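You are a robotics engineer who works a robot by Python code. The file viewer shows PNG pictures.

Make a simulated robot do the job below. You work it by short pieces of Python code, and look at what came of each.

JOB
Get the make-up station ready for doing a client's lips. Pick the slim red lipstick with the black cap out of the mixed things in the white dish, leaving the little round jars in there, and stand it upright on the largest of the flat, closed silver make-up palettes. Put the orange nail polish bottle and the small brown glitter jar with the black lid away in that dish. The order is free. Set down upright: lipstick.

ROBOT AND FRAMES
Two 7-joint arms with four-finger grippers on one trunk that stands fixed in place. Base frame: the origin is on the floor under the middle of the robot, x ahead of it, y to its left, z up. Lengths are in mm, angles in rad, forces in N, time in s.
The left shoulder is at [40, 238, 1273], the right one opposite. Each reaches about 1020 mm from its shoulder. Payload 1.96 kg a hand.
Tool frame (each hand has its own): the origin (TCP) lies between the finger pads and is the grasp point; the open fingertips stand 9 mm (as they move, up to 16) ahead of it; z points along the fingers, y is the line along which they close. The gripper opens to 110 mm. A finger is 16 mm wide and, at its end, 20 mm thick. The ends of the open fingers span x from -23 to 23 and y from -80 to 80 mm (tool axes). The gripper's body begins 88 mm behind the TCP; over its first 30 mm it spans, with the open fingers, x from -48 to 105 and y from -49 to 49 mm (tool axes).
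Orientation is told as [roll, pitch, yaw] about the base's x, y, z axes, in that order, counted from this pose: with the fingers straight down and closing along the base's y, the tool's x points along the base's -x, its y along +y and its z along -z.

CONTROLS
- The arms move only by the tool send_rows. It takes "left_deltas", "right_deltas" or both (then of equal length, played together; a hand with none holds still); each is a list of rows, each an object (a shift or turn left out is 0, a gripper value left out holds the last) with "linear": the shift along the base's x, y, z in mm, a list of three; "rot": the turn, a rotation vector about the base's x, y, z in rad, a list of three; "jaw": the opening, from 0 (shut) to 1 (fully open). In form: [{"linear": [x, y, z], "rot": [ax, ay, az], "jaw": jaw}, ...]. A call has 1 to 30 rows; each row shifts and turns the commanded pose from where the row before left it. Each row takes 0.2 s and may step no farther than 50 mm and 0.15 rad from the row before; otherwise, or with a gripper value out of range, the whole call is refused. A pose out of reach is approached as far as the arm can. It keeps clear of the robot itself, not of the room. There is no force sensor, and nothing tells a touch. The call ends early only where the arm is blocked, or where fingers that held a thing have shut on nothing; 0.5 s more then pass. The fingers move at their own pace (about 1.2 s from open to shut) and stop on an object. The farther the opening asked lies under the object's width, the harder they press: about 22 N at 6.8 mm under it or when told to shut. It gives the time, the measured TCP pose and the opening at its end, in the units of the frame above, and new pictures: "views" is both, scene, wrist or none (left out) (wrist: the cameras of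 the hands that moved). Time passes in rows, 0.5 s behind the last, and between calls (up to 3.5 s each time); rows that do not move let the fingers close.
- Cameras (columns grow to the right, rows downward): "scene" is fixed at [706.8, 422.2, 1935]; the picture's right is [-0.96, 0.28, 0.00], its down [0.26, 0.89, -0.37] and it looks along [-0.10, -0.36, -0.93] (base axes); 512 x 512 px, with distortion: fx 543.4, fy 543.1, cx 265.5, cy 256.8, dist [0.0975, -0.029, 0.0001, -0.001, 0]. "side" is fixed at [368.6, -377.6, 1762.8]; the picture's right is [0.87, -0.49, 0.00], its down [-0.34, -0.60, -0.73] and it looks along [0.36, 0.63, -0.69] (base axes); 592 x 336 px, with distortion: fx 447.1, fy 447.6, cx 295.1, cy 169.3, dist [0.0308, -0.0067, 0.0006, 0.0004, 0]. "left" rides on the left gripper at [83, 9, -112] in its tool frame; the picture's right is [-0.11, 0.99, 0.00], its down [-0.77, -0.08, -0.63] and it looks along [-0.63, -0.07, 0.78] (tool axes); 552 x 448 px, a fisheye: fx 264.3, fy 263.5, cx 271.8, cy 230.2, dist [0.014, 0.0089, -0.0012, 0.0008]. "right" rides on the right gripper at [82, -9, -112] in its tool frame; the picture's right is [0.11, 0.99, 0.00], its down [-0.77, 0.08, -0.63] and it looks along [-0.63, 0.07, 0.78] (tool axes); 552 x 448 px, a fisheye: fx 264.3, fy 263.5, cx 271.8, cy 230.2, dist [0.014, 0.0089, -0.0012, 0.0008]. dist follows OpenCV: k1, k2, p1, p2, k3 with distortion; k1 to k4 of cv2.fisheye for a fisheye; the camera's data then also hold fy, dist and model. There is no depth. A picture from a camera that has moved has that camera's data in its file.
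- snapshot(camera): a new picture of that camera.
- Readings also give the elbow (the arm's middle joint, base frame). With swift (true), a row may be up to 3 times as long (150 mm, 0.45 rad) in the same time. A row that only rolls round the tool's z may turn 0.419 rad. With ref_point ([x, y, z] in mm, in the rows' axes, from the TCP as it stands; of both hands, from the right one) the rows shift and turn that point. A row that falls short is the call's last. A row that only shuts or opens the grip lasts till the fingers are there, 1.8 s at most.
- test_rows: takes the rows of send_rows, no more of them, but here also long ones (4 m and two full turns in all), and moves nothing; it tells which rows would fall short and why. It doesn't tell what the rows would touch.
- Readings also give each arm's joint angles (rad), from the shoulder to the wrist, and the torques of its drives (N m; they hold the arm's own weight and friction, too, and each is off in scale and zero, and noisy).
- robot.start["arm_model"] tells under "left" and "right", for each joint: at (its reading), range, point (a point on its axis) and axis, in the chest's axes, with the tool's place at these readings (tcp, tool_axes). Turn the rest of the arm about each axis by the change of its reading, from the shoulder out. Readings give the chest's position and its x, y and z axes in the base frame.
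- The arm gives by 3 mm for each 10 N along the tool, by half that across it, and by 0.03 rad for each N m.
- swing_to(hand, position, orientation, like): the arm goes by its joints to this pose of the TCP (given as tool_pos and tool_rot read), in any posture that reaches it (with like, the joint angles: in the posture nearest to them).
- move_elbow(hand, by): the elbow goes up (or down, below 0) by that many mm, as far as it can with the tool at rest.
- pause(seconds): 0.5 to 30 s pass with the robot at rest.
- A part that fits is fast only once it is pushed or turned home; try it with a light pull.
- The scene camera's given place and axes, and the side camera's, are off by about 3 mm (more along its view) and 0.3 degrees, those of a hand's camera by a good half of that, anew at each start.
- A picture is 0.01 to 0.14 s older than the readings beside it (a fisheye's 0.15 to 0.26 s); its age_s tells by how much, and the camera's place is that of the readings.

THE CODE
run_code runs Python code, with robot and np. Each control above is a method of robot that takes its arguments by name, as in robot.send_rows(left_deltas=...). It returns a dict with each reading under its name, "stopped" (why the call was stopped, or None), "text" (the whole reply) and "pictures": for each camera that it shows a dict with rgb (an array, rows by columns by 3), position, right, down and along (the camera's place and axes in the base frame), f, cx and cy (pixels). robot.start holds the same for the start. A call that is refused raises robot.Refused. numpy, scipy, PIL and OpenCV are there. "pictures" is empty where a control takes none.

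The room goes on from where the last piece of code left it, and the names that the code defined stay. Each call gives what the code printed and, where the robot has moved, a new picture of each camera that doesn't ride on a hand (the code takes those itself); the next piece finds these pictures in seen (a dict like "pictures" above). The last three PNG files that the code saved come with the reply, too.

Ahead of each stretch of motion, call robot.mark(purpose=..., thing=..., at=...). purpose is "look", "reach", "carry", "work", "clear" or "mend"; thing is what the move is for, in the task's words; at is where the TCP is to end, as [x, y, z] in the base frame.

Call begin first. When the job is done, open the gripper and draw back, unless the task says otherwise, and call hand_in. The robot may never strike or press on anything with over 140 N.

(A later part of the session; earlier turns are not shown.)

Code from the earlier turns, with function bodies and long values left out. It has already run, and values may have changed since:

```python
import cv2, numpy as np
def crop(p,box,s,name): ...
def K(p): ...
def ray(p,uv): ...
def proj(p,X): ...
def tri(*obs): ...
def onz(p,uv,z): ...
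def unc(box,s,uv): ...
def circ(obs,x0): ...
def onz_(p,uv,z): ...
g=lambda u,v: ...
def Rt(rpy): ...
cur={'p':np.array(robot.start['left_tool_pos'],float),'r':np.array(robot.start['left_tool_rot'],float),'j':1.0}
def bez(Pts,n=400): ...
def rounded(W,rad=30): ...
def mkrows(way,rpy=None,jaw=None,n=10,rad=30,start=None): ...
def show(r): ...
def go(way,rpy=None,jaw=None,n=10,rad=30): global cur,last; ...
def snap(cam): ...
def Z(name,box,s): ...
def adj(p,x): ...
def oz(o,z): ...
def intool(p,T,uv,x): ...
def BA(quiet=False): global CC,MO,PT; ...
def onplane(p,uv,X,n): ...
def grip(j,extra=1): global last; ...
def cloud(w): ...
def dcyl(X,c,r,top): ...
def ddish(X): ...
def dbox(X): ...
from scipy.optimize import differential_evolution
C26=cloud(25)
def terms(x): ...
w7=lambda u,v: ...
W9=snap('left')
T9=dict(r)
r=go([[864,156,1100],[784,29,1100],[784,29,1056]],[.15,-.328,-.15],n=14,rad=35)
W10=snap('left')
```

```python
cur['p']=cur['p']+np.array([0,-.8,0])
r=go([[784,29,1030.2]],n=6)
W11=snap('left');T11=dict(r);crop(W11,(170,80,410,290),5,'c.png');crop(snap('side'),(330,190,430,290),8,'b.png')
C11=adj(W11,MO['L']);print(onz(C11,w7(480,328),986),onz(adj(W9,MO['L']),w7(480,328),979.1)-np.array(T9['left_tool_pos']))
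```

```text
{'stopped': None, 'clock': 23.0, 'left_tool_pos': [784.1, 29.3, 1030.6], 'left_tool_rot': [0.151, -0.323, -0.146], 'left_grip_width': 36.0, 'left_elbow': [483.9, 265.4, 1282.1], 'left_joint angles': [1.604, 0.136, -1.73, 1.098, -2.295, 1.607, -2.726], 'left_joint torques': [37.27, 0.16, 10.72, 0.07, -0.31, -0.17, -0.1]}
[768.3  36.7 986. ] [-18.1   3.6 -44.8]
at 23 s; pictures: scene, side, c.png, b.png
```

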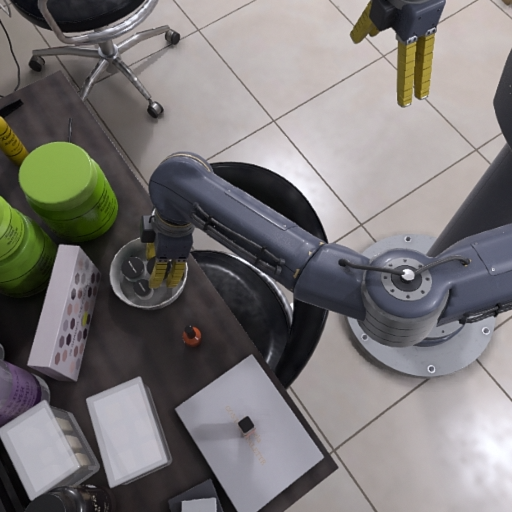

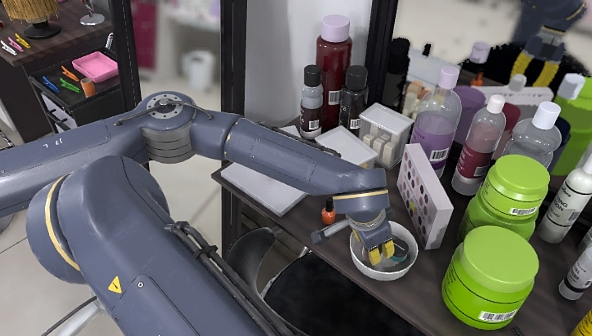

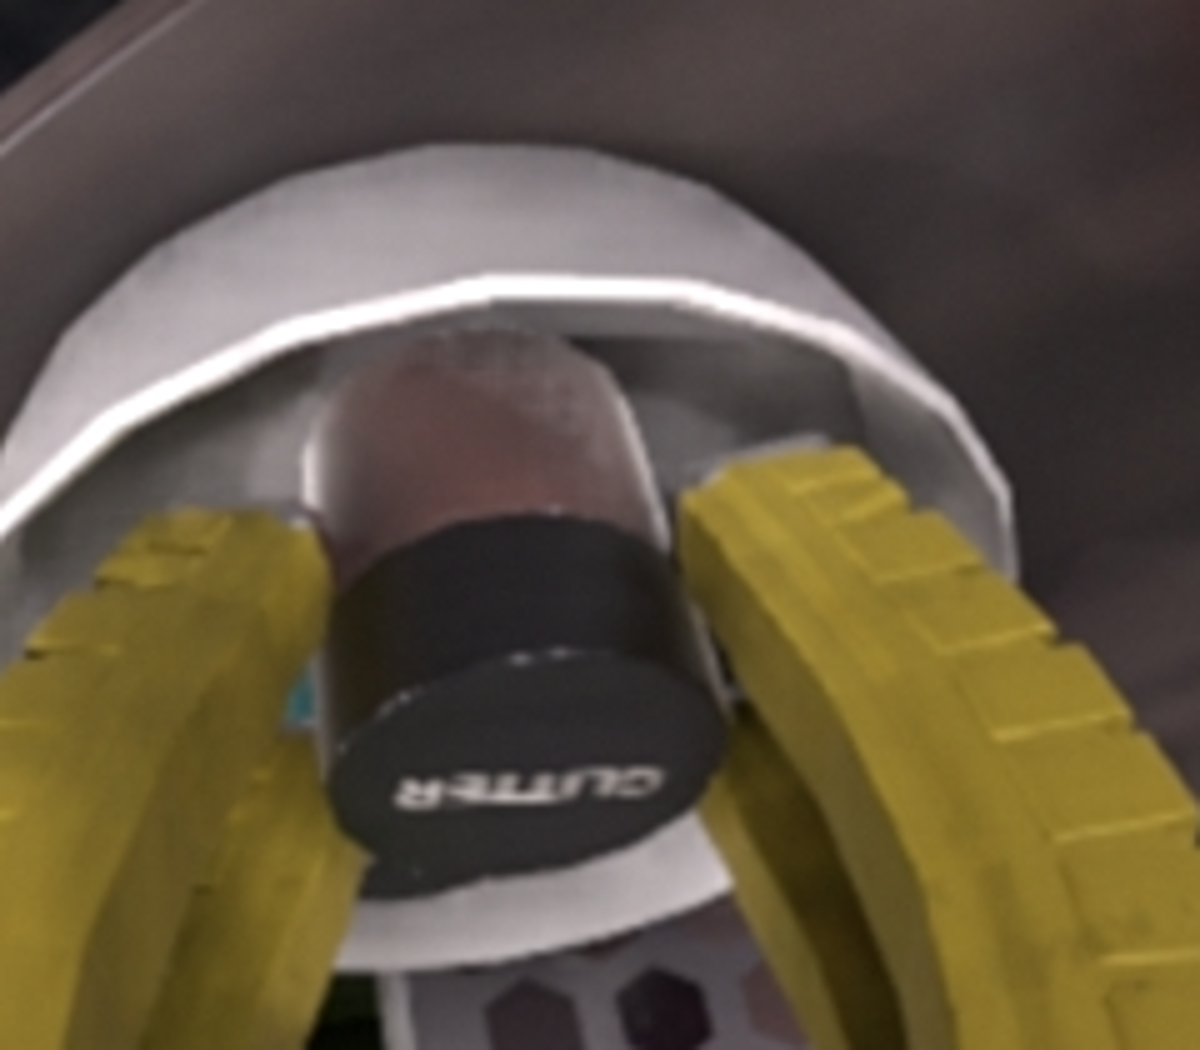

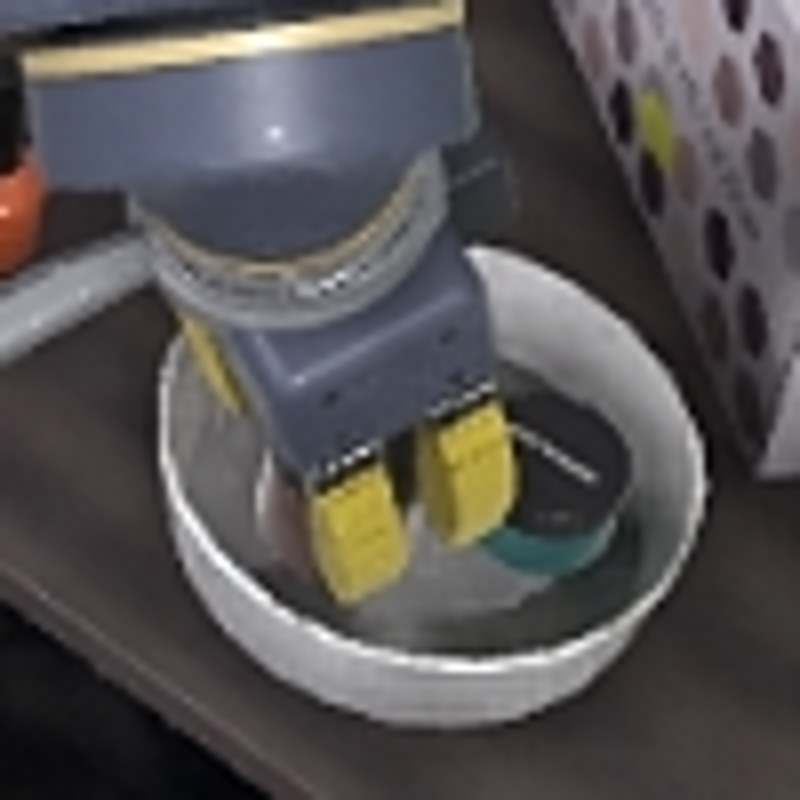

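```python
robot.mark(purpose='clear',thing='glitter jar',at=[784,29,1080])
r=grip(0.41,0)
W12=snap('left');crop(W12,(170,80,410,290),5,'b.png')
RP=[.16,-.35,-.15];tp=np.array([PT['pol'][0],PT['pol'][1],1039.5])-Rt(RP)@[15,0.5,4];print(tp)
if r['left_grip_width']>44:
    robot.mark(purpose='reach',thing='orange nail polish bottle',at=tp.round(1).tolist())
    rows,new=mkrows([[784,29,1100],[tp[0]-2,tp[1]-10,1100],[tp[0]-2,tp[1]-1,1078]],RP,None,11,30)
    for q in rows[5:]: q['jaw']=.28
    r=robot.send_rows(left_deltas=rows);cur=new;cur['j']=.28;show(r)
    W13=snap('left');T13=dict(r);crop(W13,(0,0,552,448),2,'a.png');crop(W13,(170,80,410,290),5,'c.png')
    print((proj(adj(W13,MO['L']),[PT['pol']])-[170,80]+.5)*5-.5)
```

```text
{'stopped': None, 'clock': 23.8, 'left_tool_pos': [784.0, 29.8, 1030.5], 'left_tool_rot': [0.149, -0.324, -0.156], 'left_grip_width': 46.9, 'left_elbow': [484.7, 268.3, 1281.9], 'left_joint angles': [1.604, 0.138, -1.73, 1.101, -2.295, 1.602, -2.733], 'left_joint torques': [36.92, 0.14, 11.31, -0.03, -0.19, -0.09, -0.16]}
[ 771.72301469  157.02372267 1048.27813501]
{'stopped': None, 'clock': 26.3, 'left_tool_pos': [768.9, 156.8, 1078.1], 'left_tool_rot': [0.159, -0.345, -0.151], 'left_grip_width': 32.4, 'left_elbow': [456.2, 386.3, 1316.9], 'left_joint angles': [1.691, 0.414, -1.742, 1.351, -2.279, 1.614, -2.766], 'left_joint torques': [35.04, -1.37, 12.34, -0.61, -0.26, -0.17, -0.24]}
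[[480.33458493 459.49455521]]
at 26 s; pictures: scene, side, b.png, a.png, c.png
```

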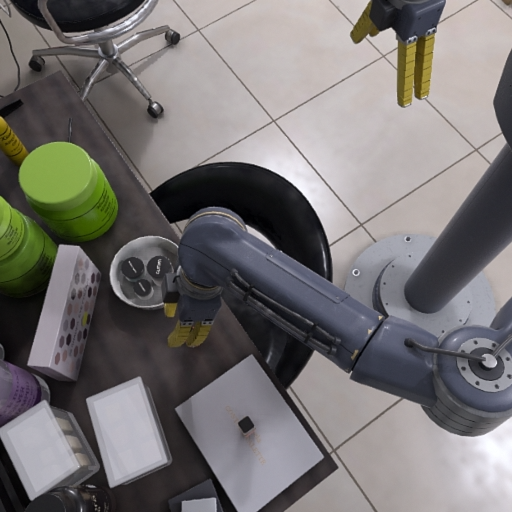

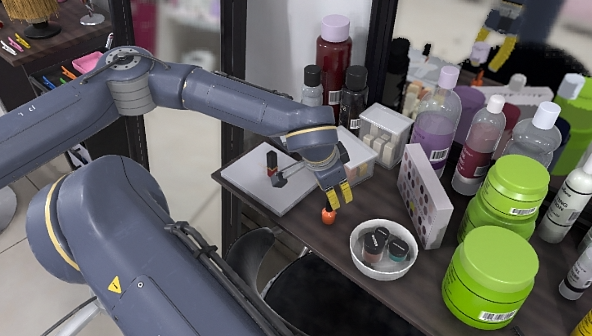

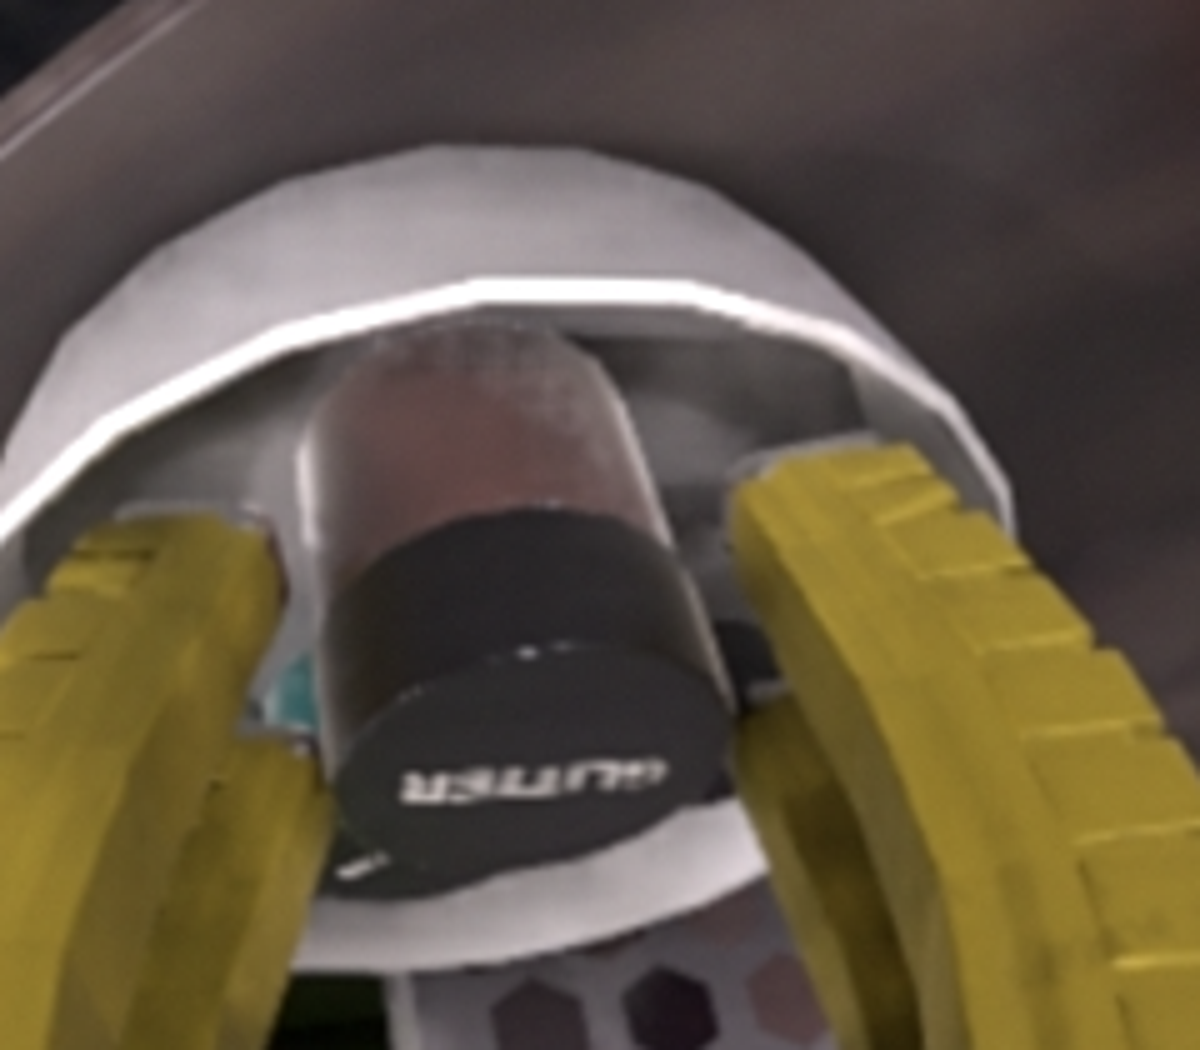

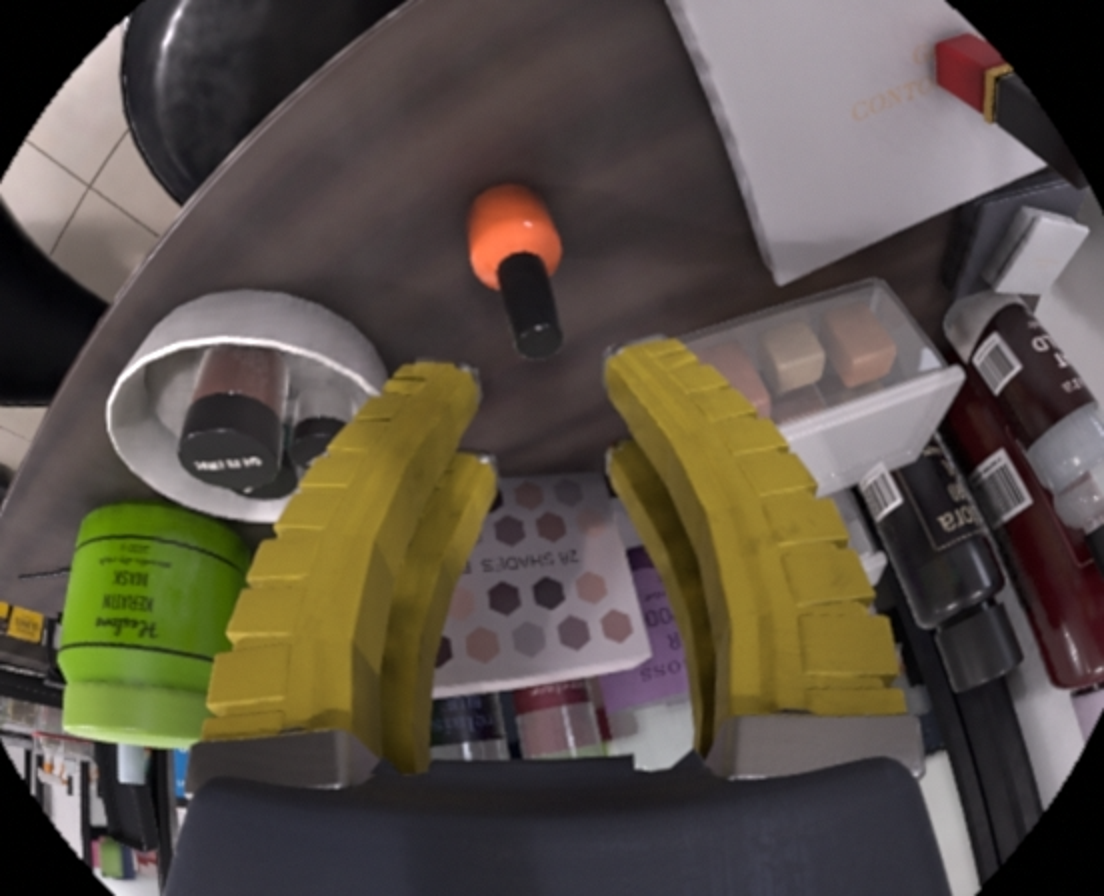

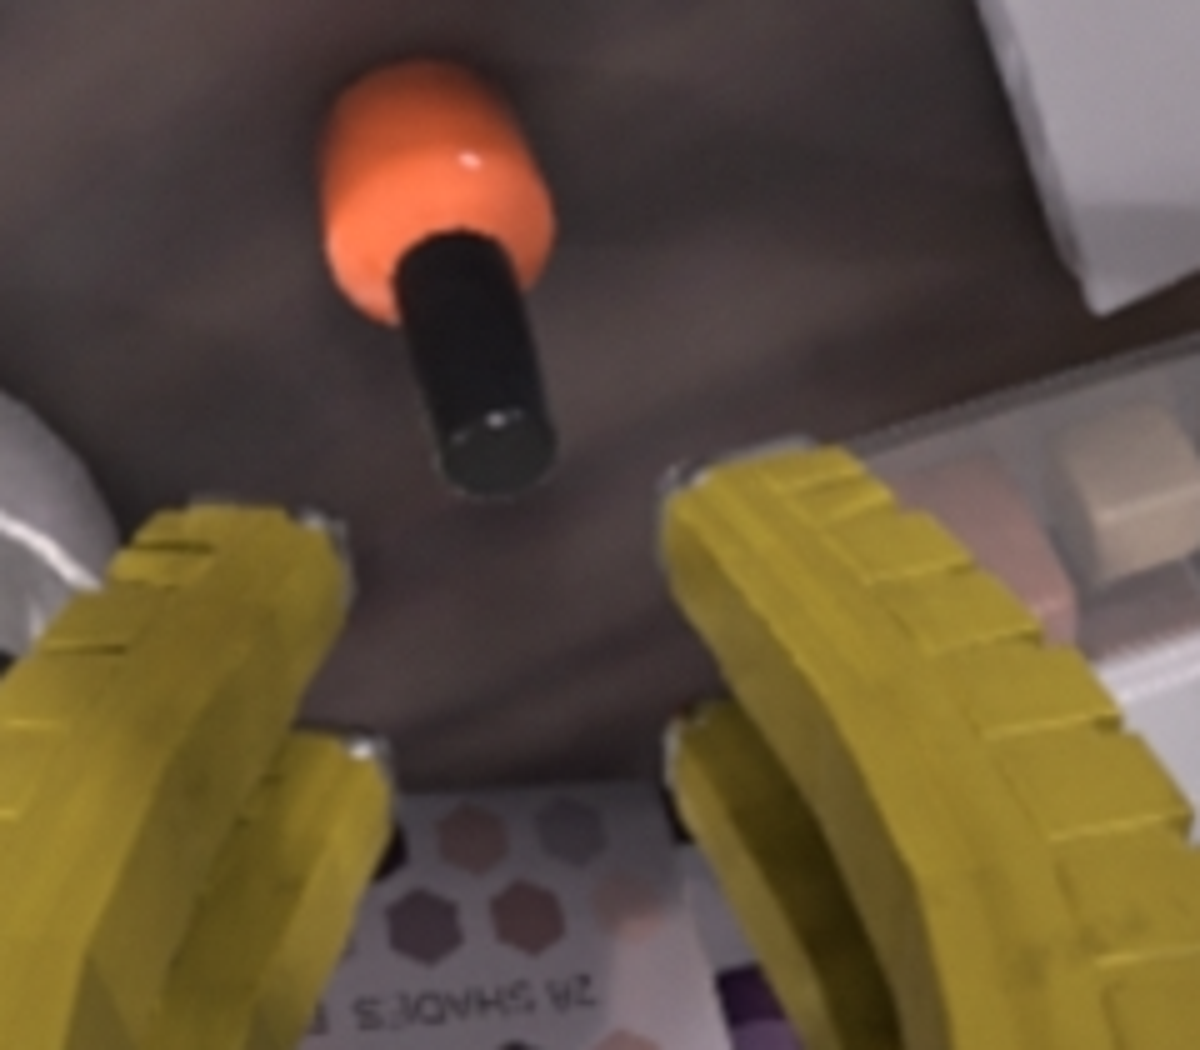

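```python
C13=adj(W13,MO['L']);pp=onz(C13,w7(496,455),1049.6);print(pp)
pc=.65*pp+.35*PT['pol']
cur['p']=cur['p']+np.array([-.5,.5,0])
tp=np.array([pc[0],pc[1],1039])-Rt(RP)@[15,0.5,4];print(tp)
r=go([tp],n=5)
W14=snap('left');T14=dict(r);crop(W14,(170,80,410,290),5,'c.png');crop(snap('side'),(290,160,430,290),7,'b.png')
C14=adj(W14,MO['L']);print((proj(C14,[pc,np.array(r['left_tool_pos'])+Rt(r['left_tool_rot'])@[15,.5,4]])-[170,80]+.5)*5-.5)
```

```text
[ 759.2  161.9 1049.6]
[ 771.67653774  158.22666862 1047.77813501]
{'stopped': None, 'clock': 27.6, 'left_tool_pos': [771.9, 159.7, 1047.6], 'left_tool_rot': [0.163, -0.352, -0.152], 'left_grip_width': 32.4, 'left_elbow': [457.4, 382.7, 1296.5], 'left_joint angles': [1.637, 0.412, -1.73, 1.342, -2.321, 1.59, -2.749], 'left_joint torques': [34.84, -0.98, 12.46, -0.5, -0.19, -0.24, -0.26]}
[[514.19975801 653.88188796]
 [508.98047043 567.76107762]]
at 28 s; pictures: scene, side, c.png, b.png
```

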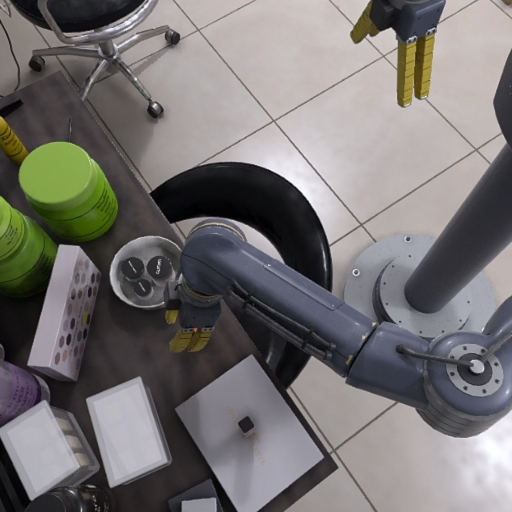

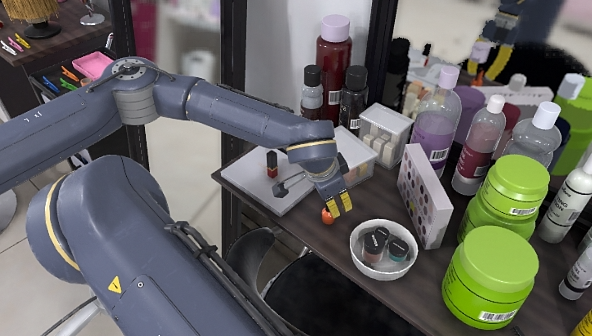

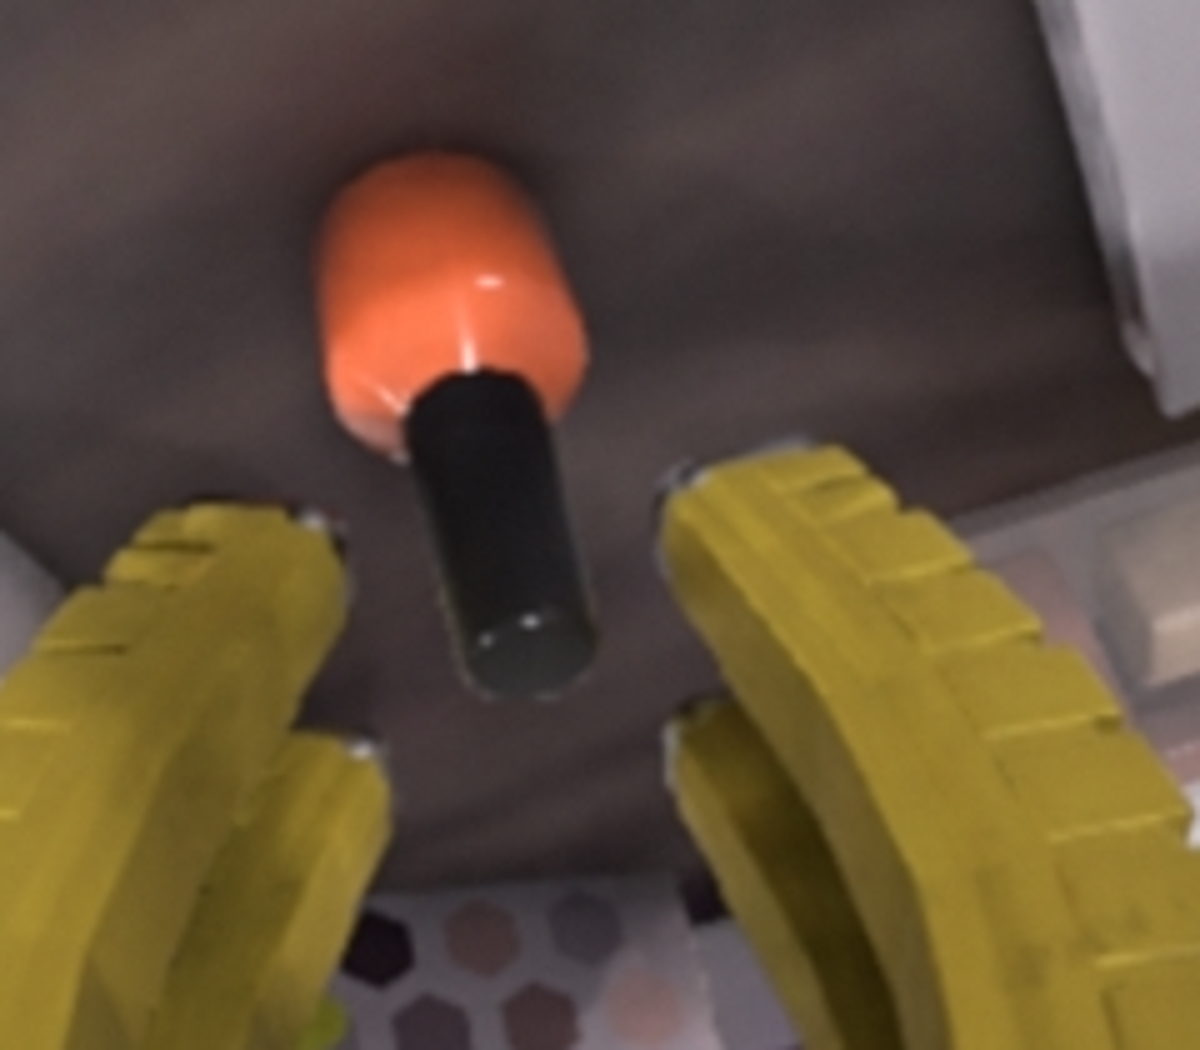

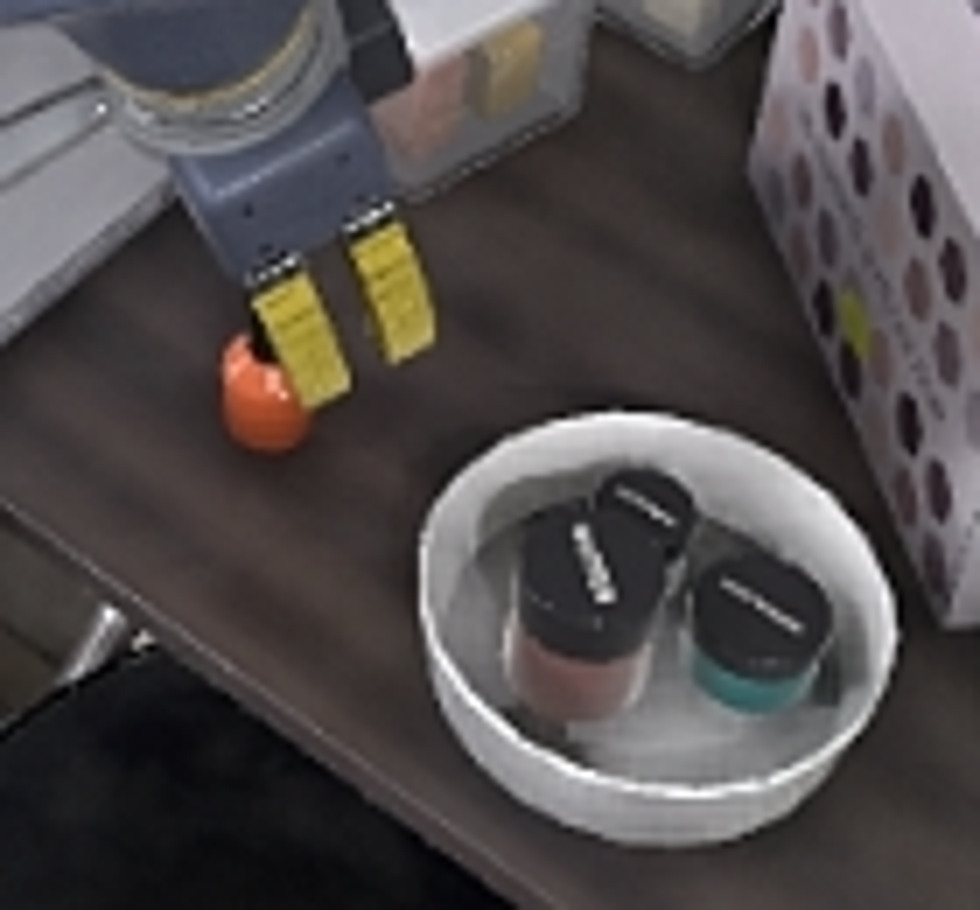

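```python
r=grip(0.06,0)
W15=snap('left');T15=dict(r);crop(W15,(170,80,410,290),5,'c.png');crop(snap('side'),(290,160,430,290),7,'b.png');crop(snap('scene'),(100,225,200,325),9,'a.png')
print(tri((CC['D'],unc((290,160),7,(594,563))),(C13,unc((0,0),2,(228,464)))))
```

```text
{'stopped': None, 'clock': 28.6, 'left_tool_pos': [771.7, 159.6, 1048.1], 'left_tool_rot': [0.162, -0.351, -0.151], 'left_grip_width': 14.8, 'left_elbow': [457.4, 382.7, 1296.5], 'left_joint angles': [1.637, 0.412, -1.73, 1.342, -2.32, 1.59, -2.751], 'left_joint torques': [34.29, -0.92, 12.43, -1.08, -0.2, -0.19, -0.16]}
(array([ 785.9,   30.7, 1034.9]), [0.3, 0.3])
at 29 s; pictures: scene, side, c.png, b.png, a.png
```

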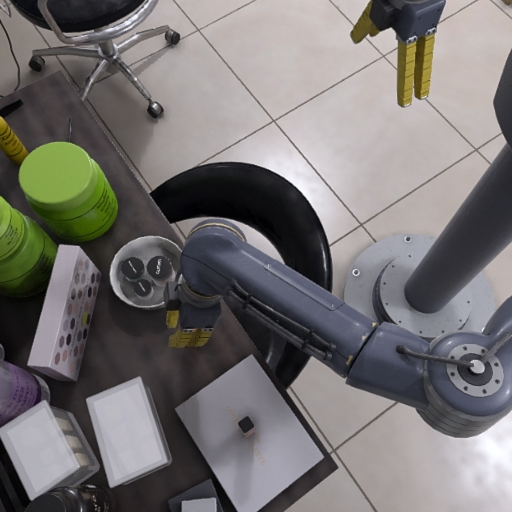

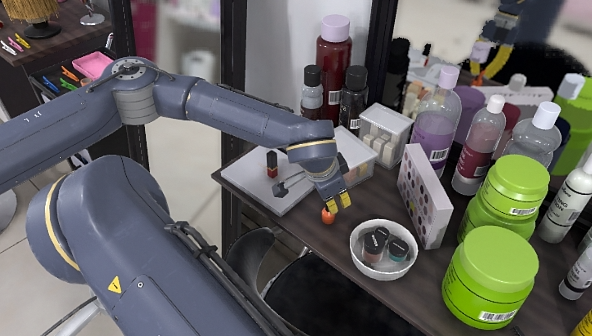

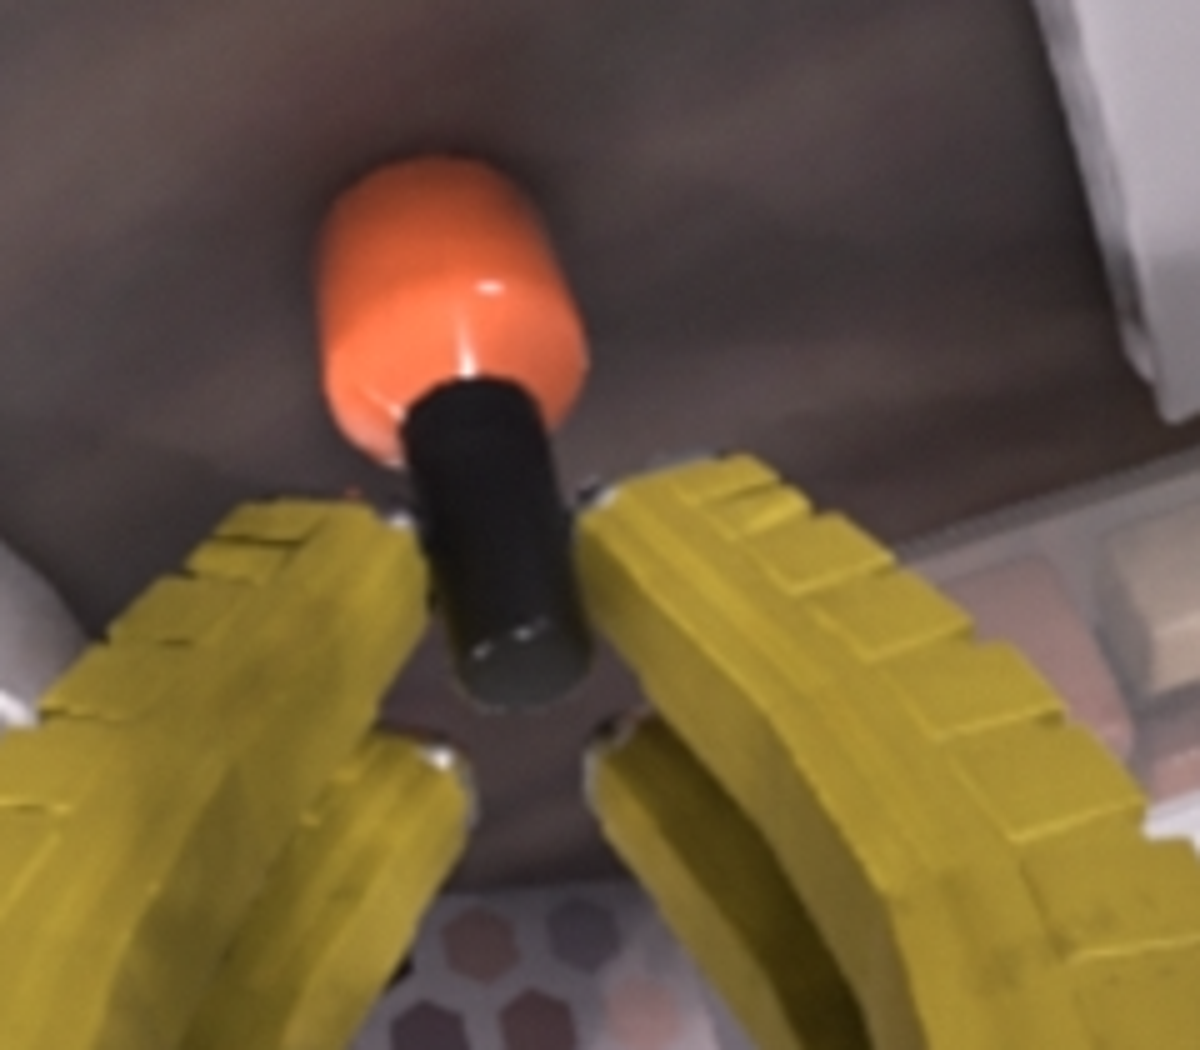

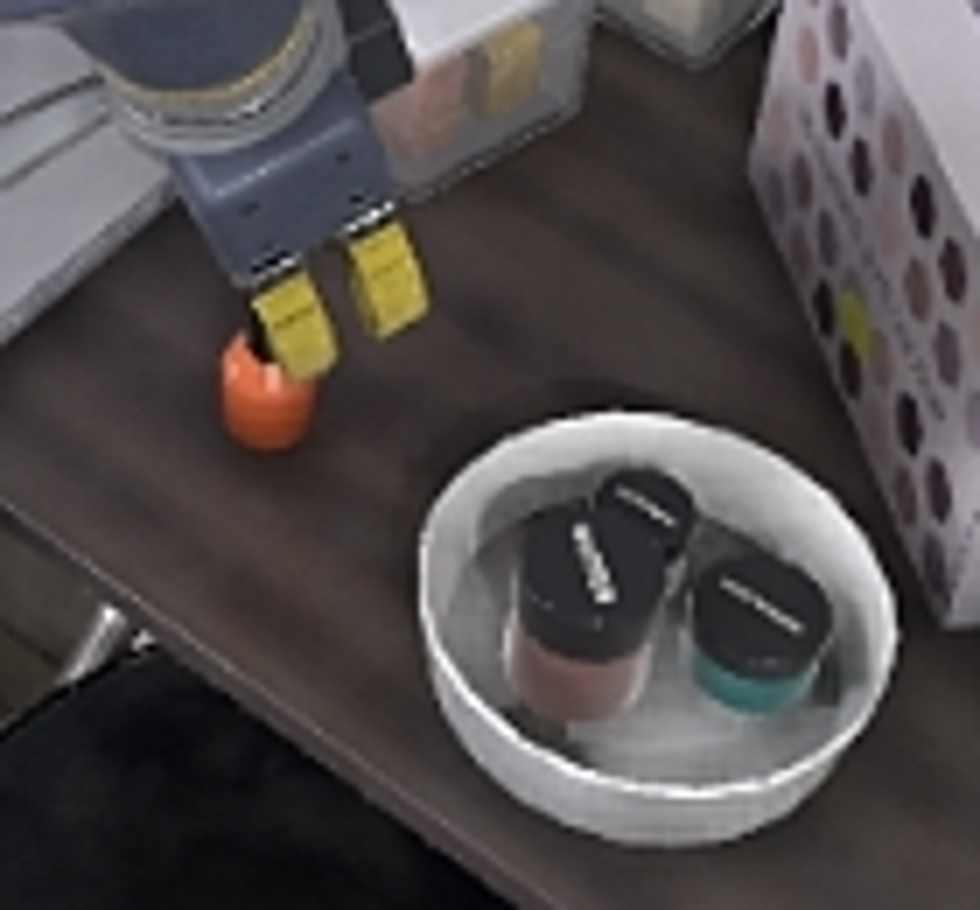

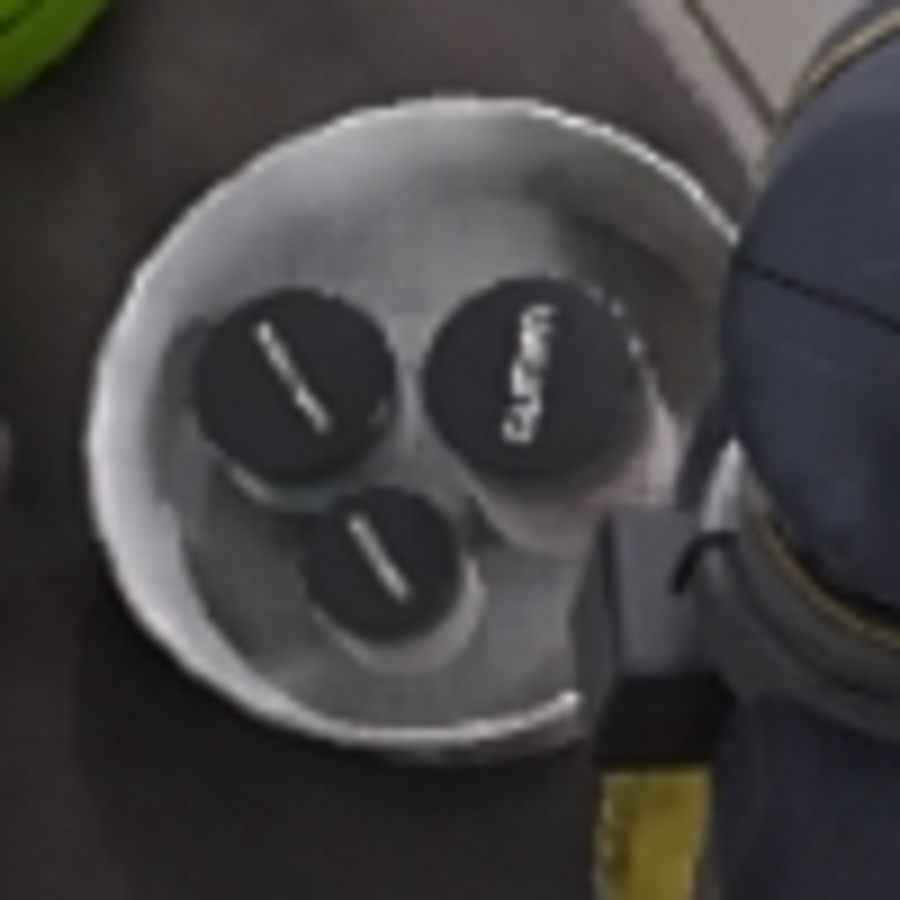

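```python
cur['p']=cur['p']+np.array([0,.5,0])
robot.mark(purpose='carry',thing='orange nail polish bottle, into the white dish',at=[806.8,-14.2,1053.3])
r=go([[772,157,1128],[806.8,-14.2,1128],[806.8,-14.2,1092]],n=13,rad=30)
W16=snap('left');T16=dict(r);crop(W16,(170,80,410,290),5,'c.png');crop(snap('side'),(330,190,430,290),8,'b.png');crop(snap('scene'),(100,215,200,315),9,'a.png')
```

```text
{'stopped': None, 'clock': 31.5, 'left_tool_pos': [808.4, -13.2, 1091.9], 'left_tool_rot': [0.163, -0.35, -0.152], 'left_grip_width': 14.6, 'left_elbow': [480.3, 203.1, 1315.6], 'left_joint angles': [1.681, -0.007, -1.733, 0.876, -2.232, 1.639, -2.841], 'left_joint torques': [37.87, 0.46, 9.91, -1.17, -0.39, -0.25, -0.13]}
at 32 s; pictures: scene, side, c.png, b.png, a.png
```

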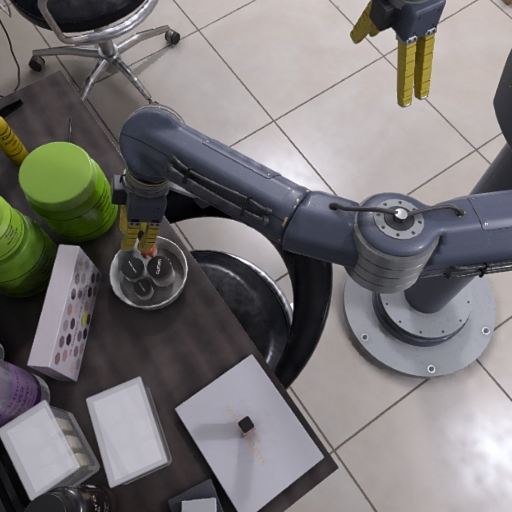

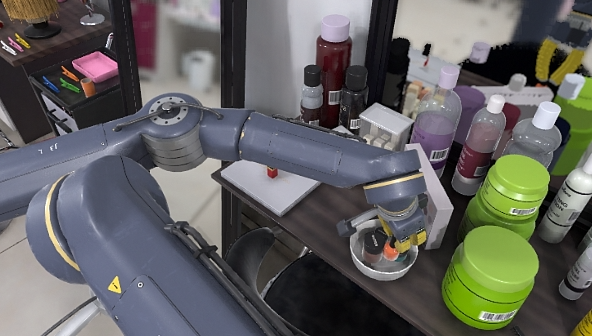

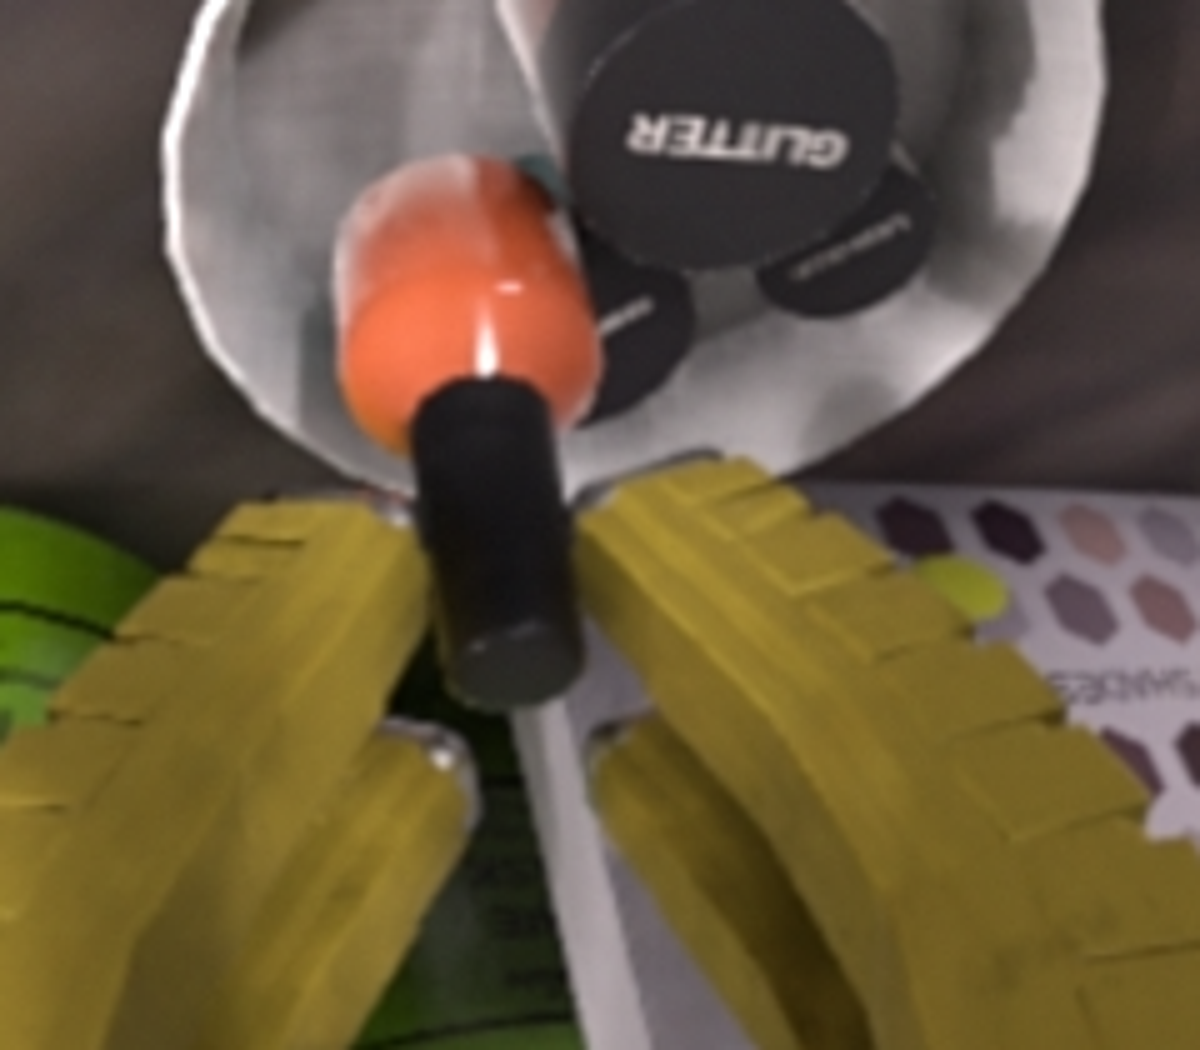

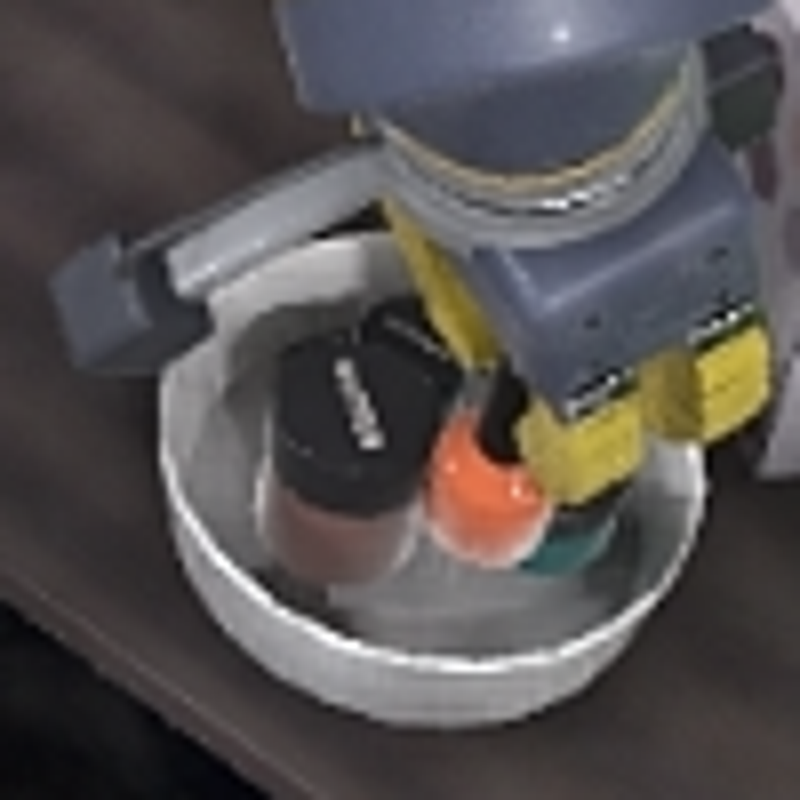

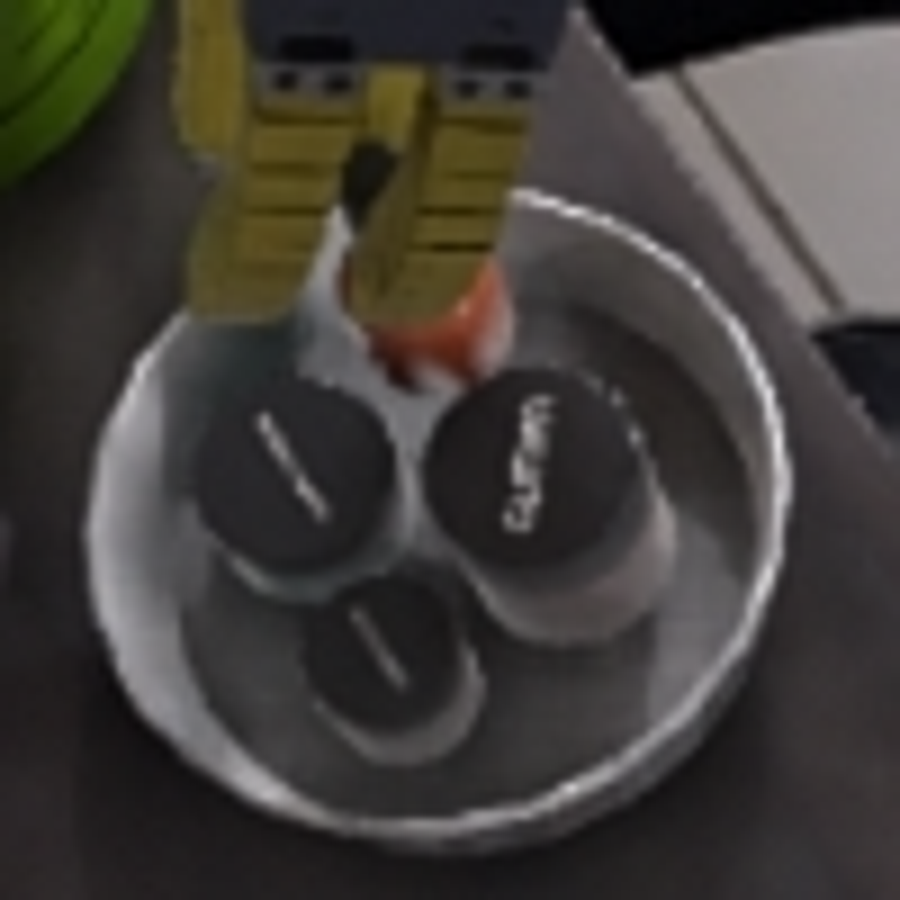

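```python
cur['p']=cur['p']+np.array([1.1,.7,0])
r=go([[806.5,-17,1078],[806.5,-17,1053.3]],n=7,rad=10)
W17=snap('left');T17=dict(r);crop(W17,(170,80,410,290),5,'c.png');crop(snap('side'),(330,190,430,290),8,'b.png')
```

```text
{'stopped': None, 'clock': 33.3, 'left_tool_pos': [806.6, -18.3, 1055.0], 'left_tool_rot': [0.163, -0.352, -0.15], 'left_grip_width': 14.8, 'left_elbow': [481.2, 200.8, 1290.4], 'left_joint angles': [1.62, -0.007, -1.717, 0.888, -2.283, 1.613, -2.803], 'left_joint torques': [35.96, -0.57, 9.7, -0.32, 0.06, -0.02, -0.24]}
at 33 s; pictures: scene, side, c.png, b.png
```

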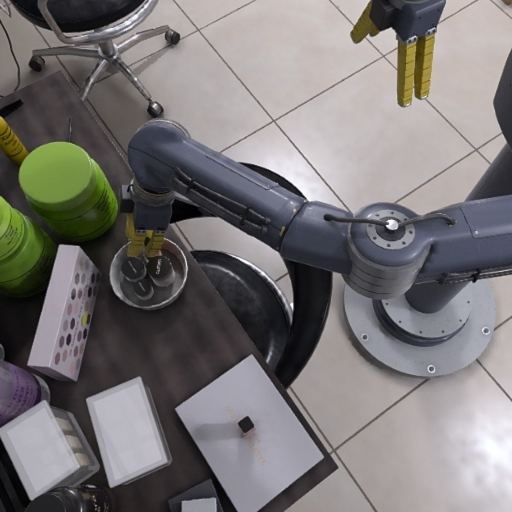

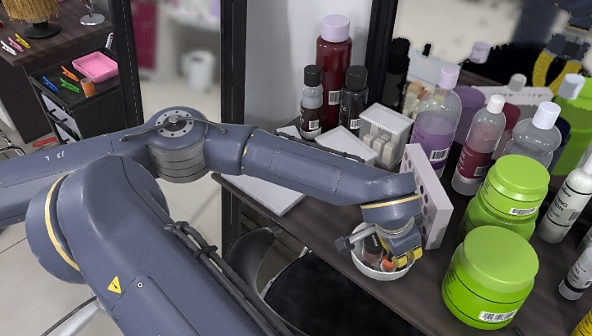

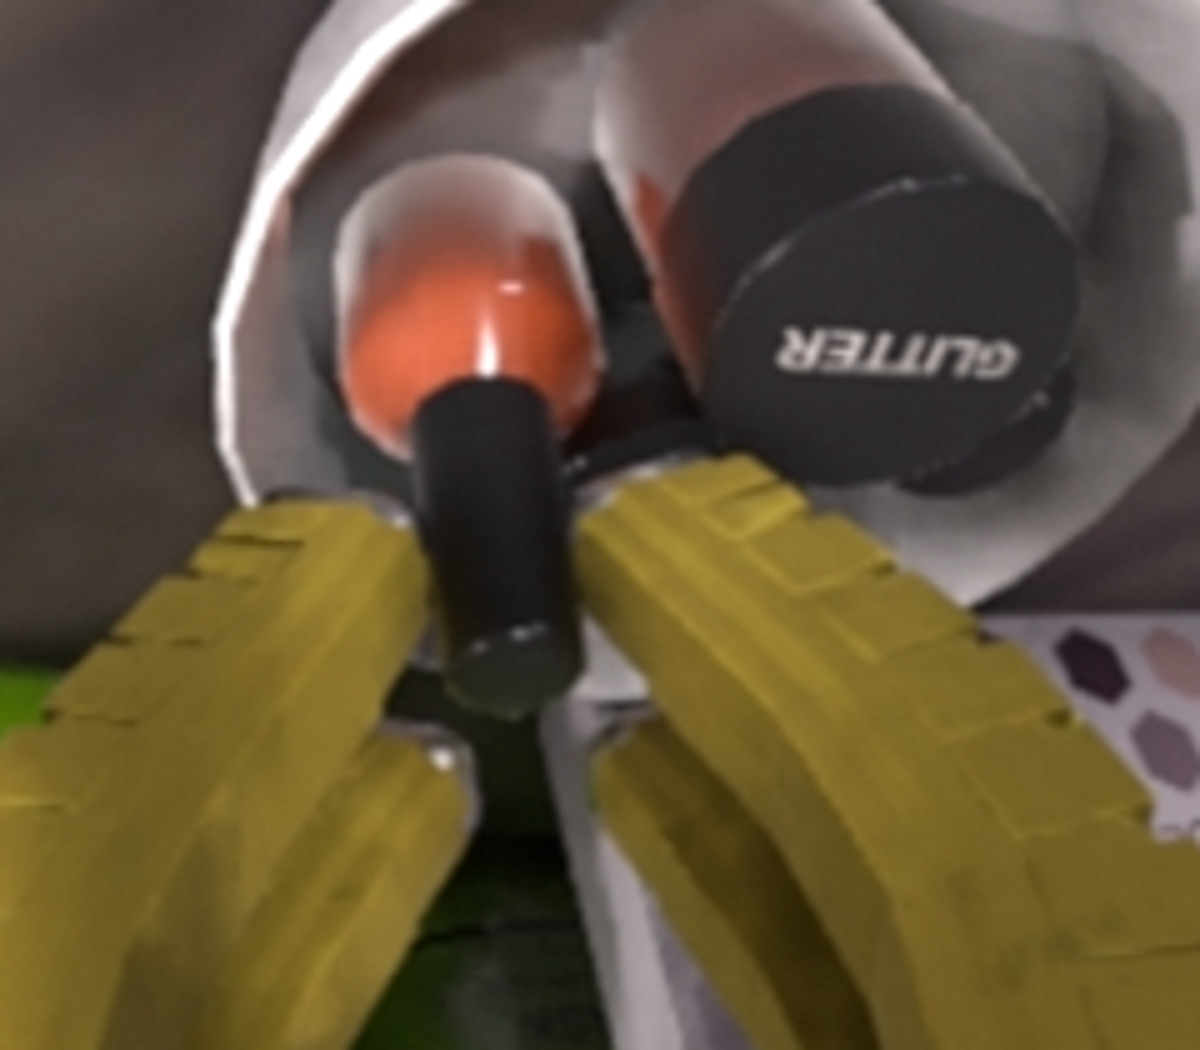

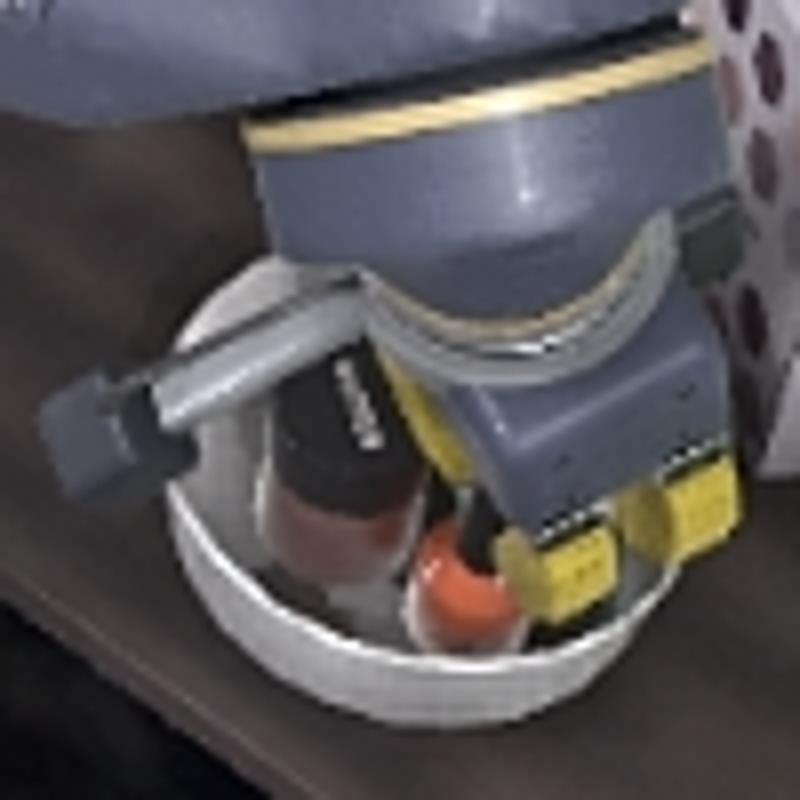

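```python
robot.mark(purpose='clear',thing='orange nail polish bottle',at=[620,110,1220])
r=grip(0.25,0)
W18=snap('left');crop(W18,(170,80,410,290),5,'c.png')
```

```text
{'stopped': None, 'clock': 33.8, 'left_tool_pos': [805.4, -17.4, 1053.5], 'left_tool_rot': [0.163, -0.348, -0.153], 'left_grip_width': 29.2, 'left_elbow': [481.9, 200.1, 1287.1], 'left_joint angles': [1.618, -0.007, -1.719, 0.888, -2.283, 1.611, -2.801], 'left_joint torques': [36.82, -1.49, 9.51, -1.02, -0.25, -0.16, -0.17]}
at 34 s; pictures: scene, side, c.png
```

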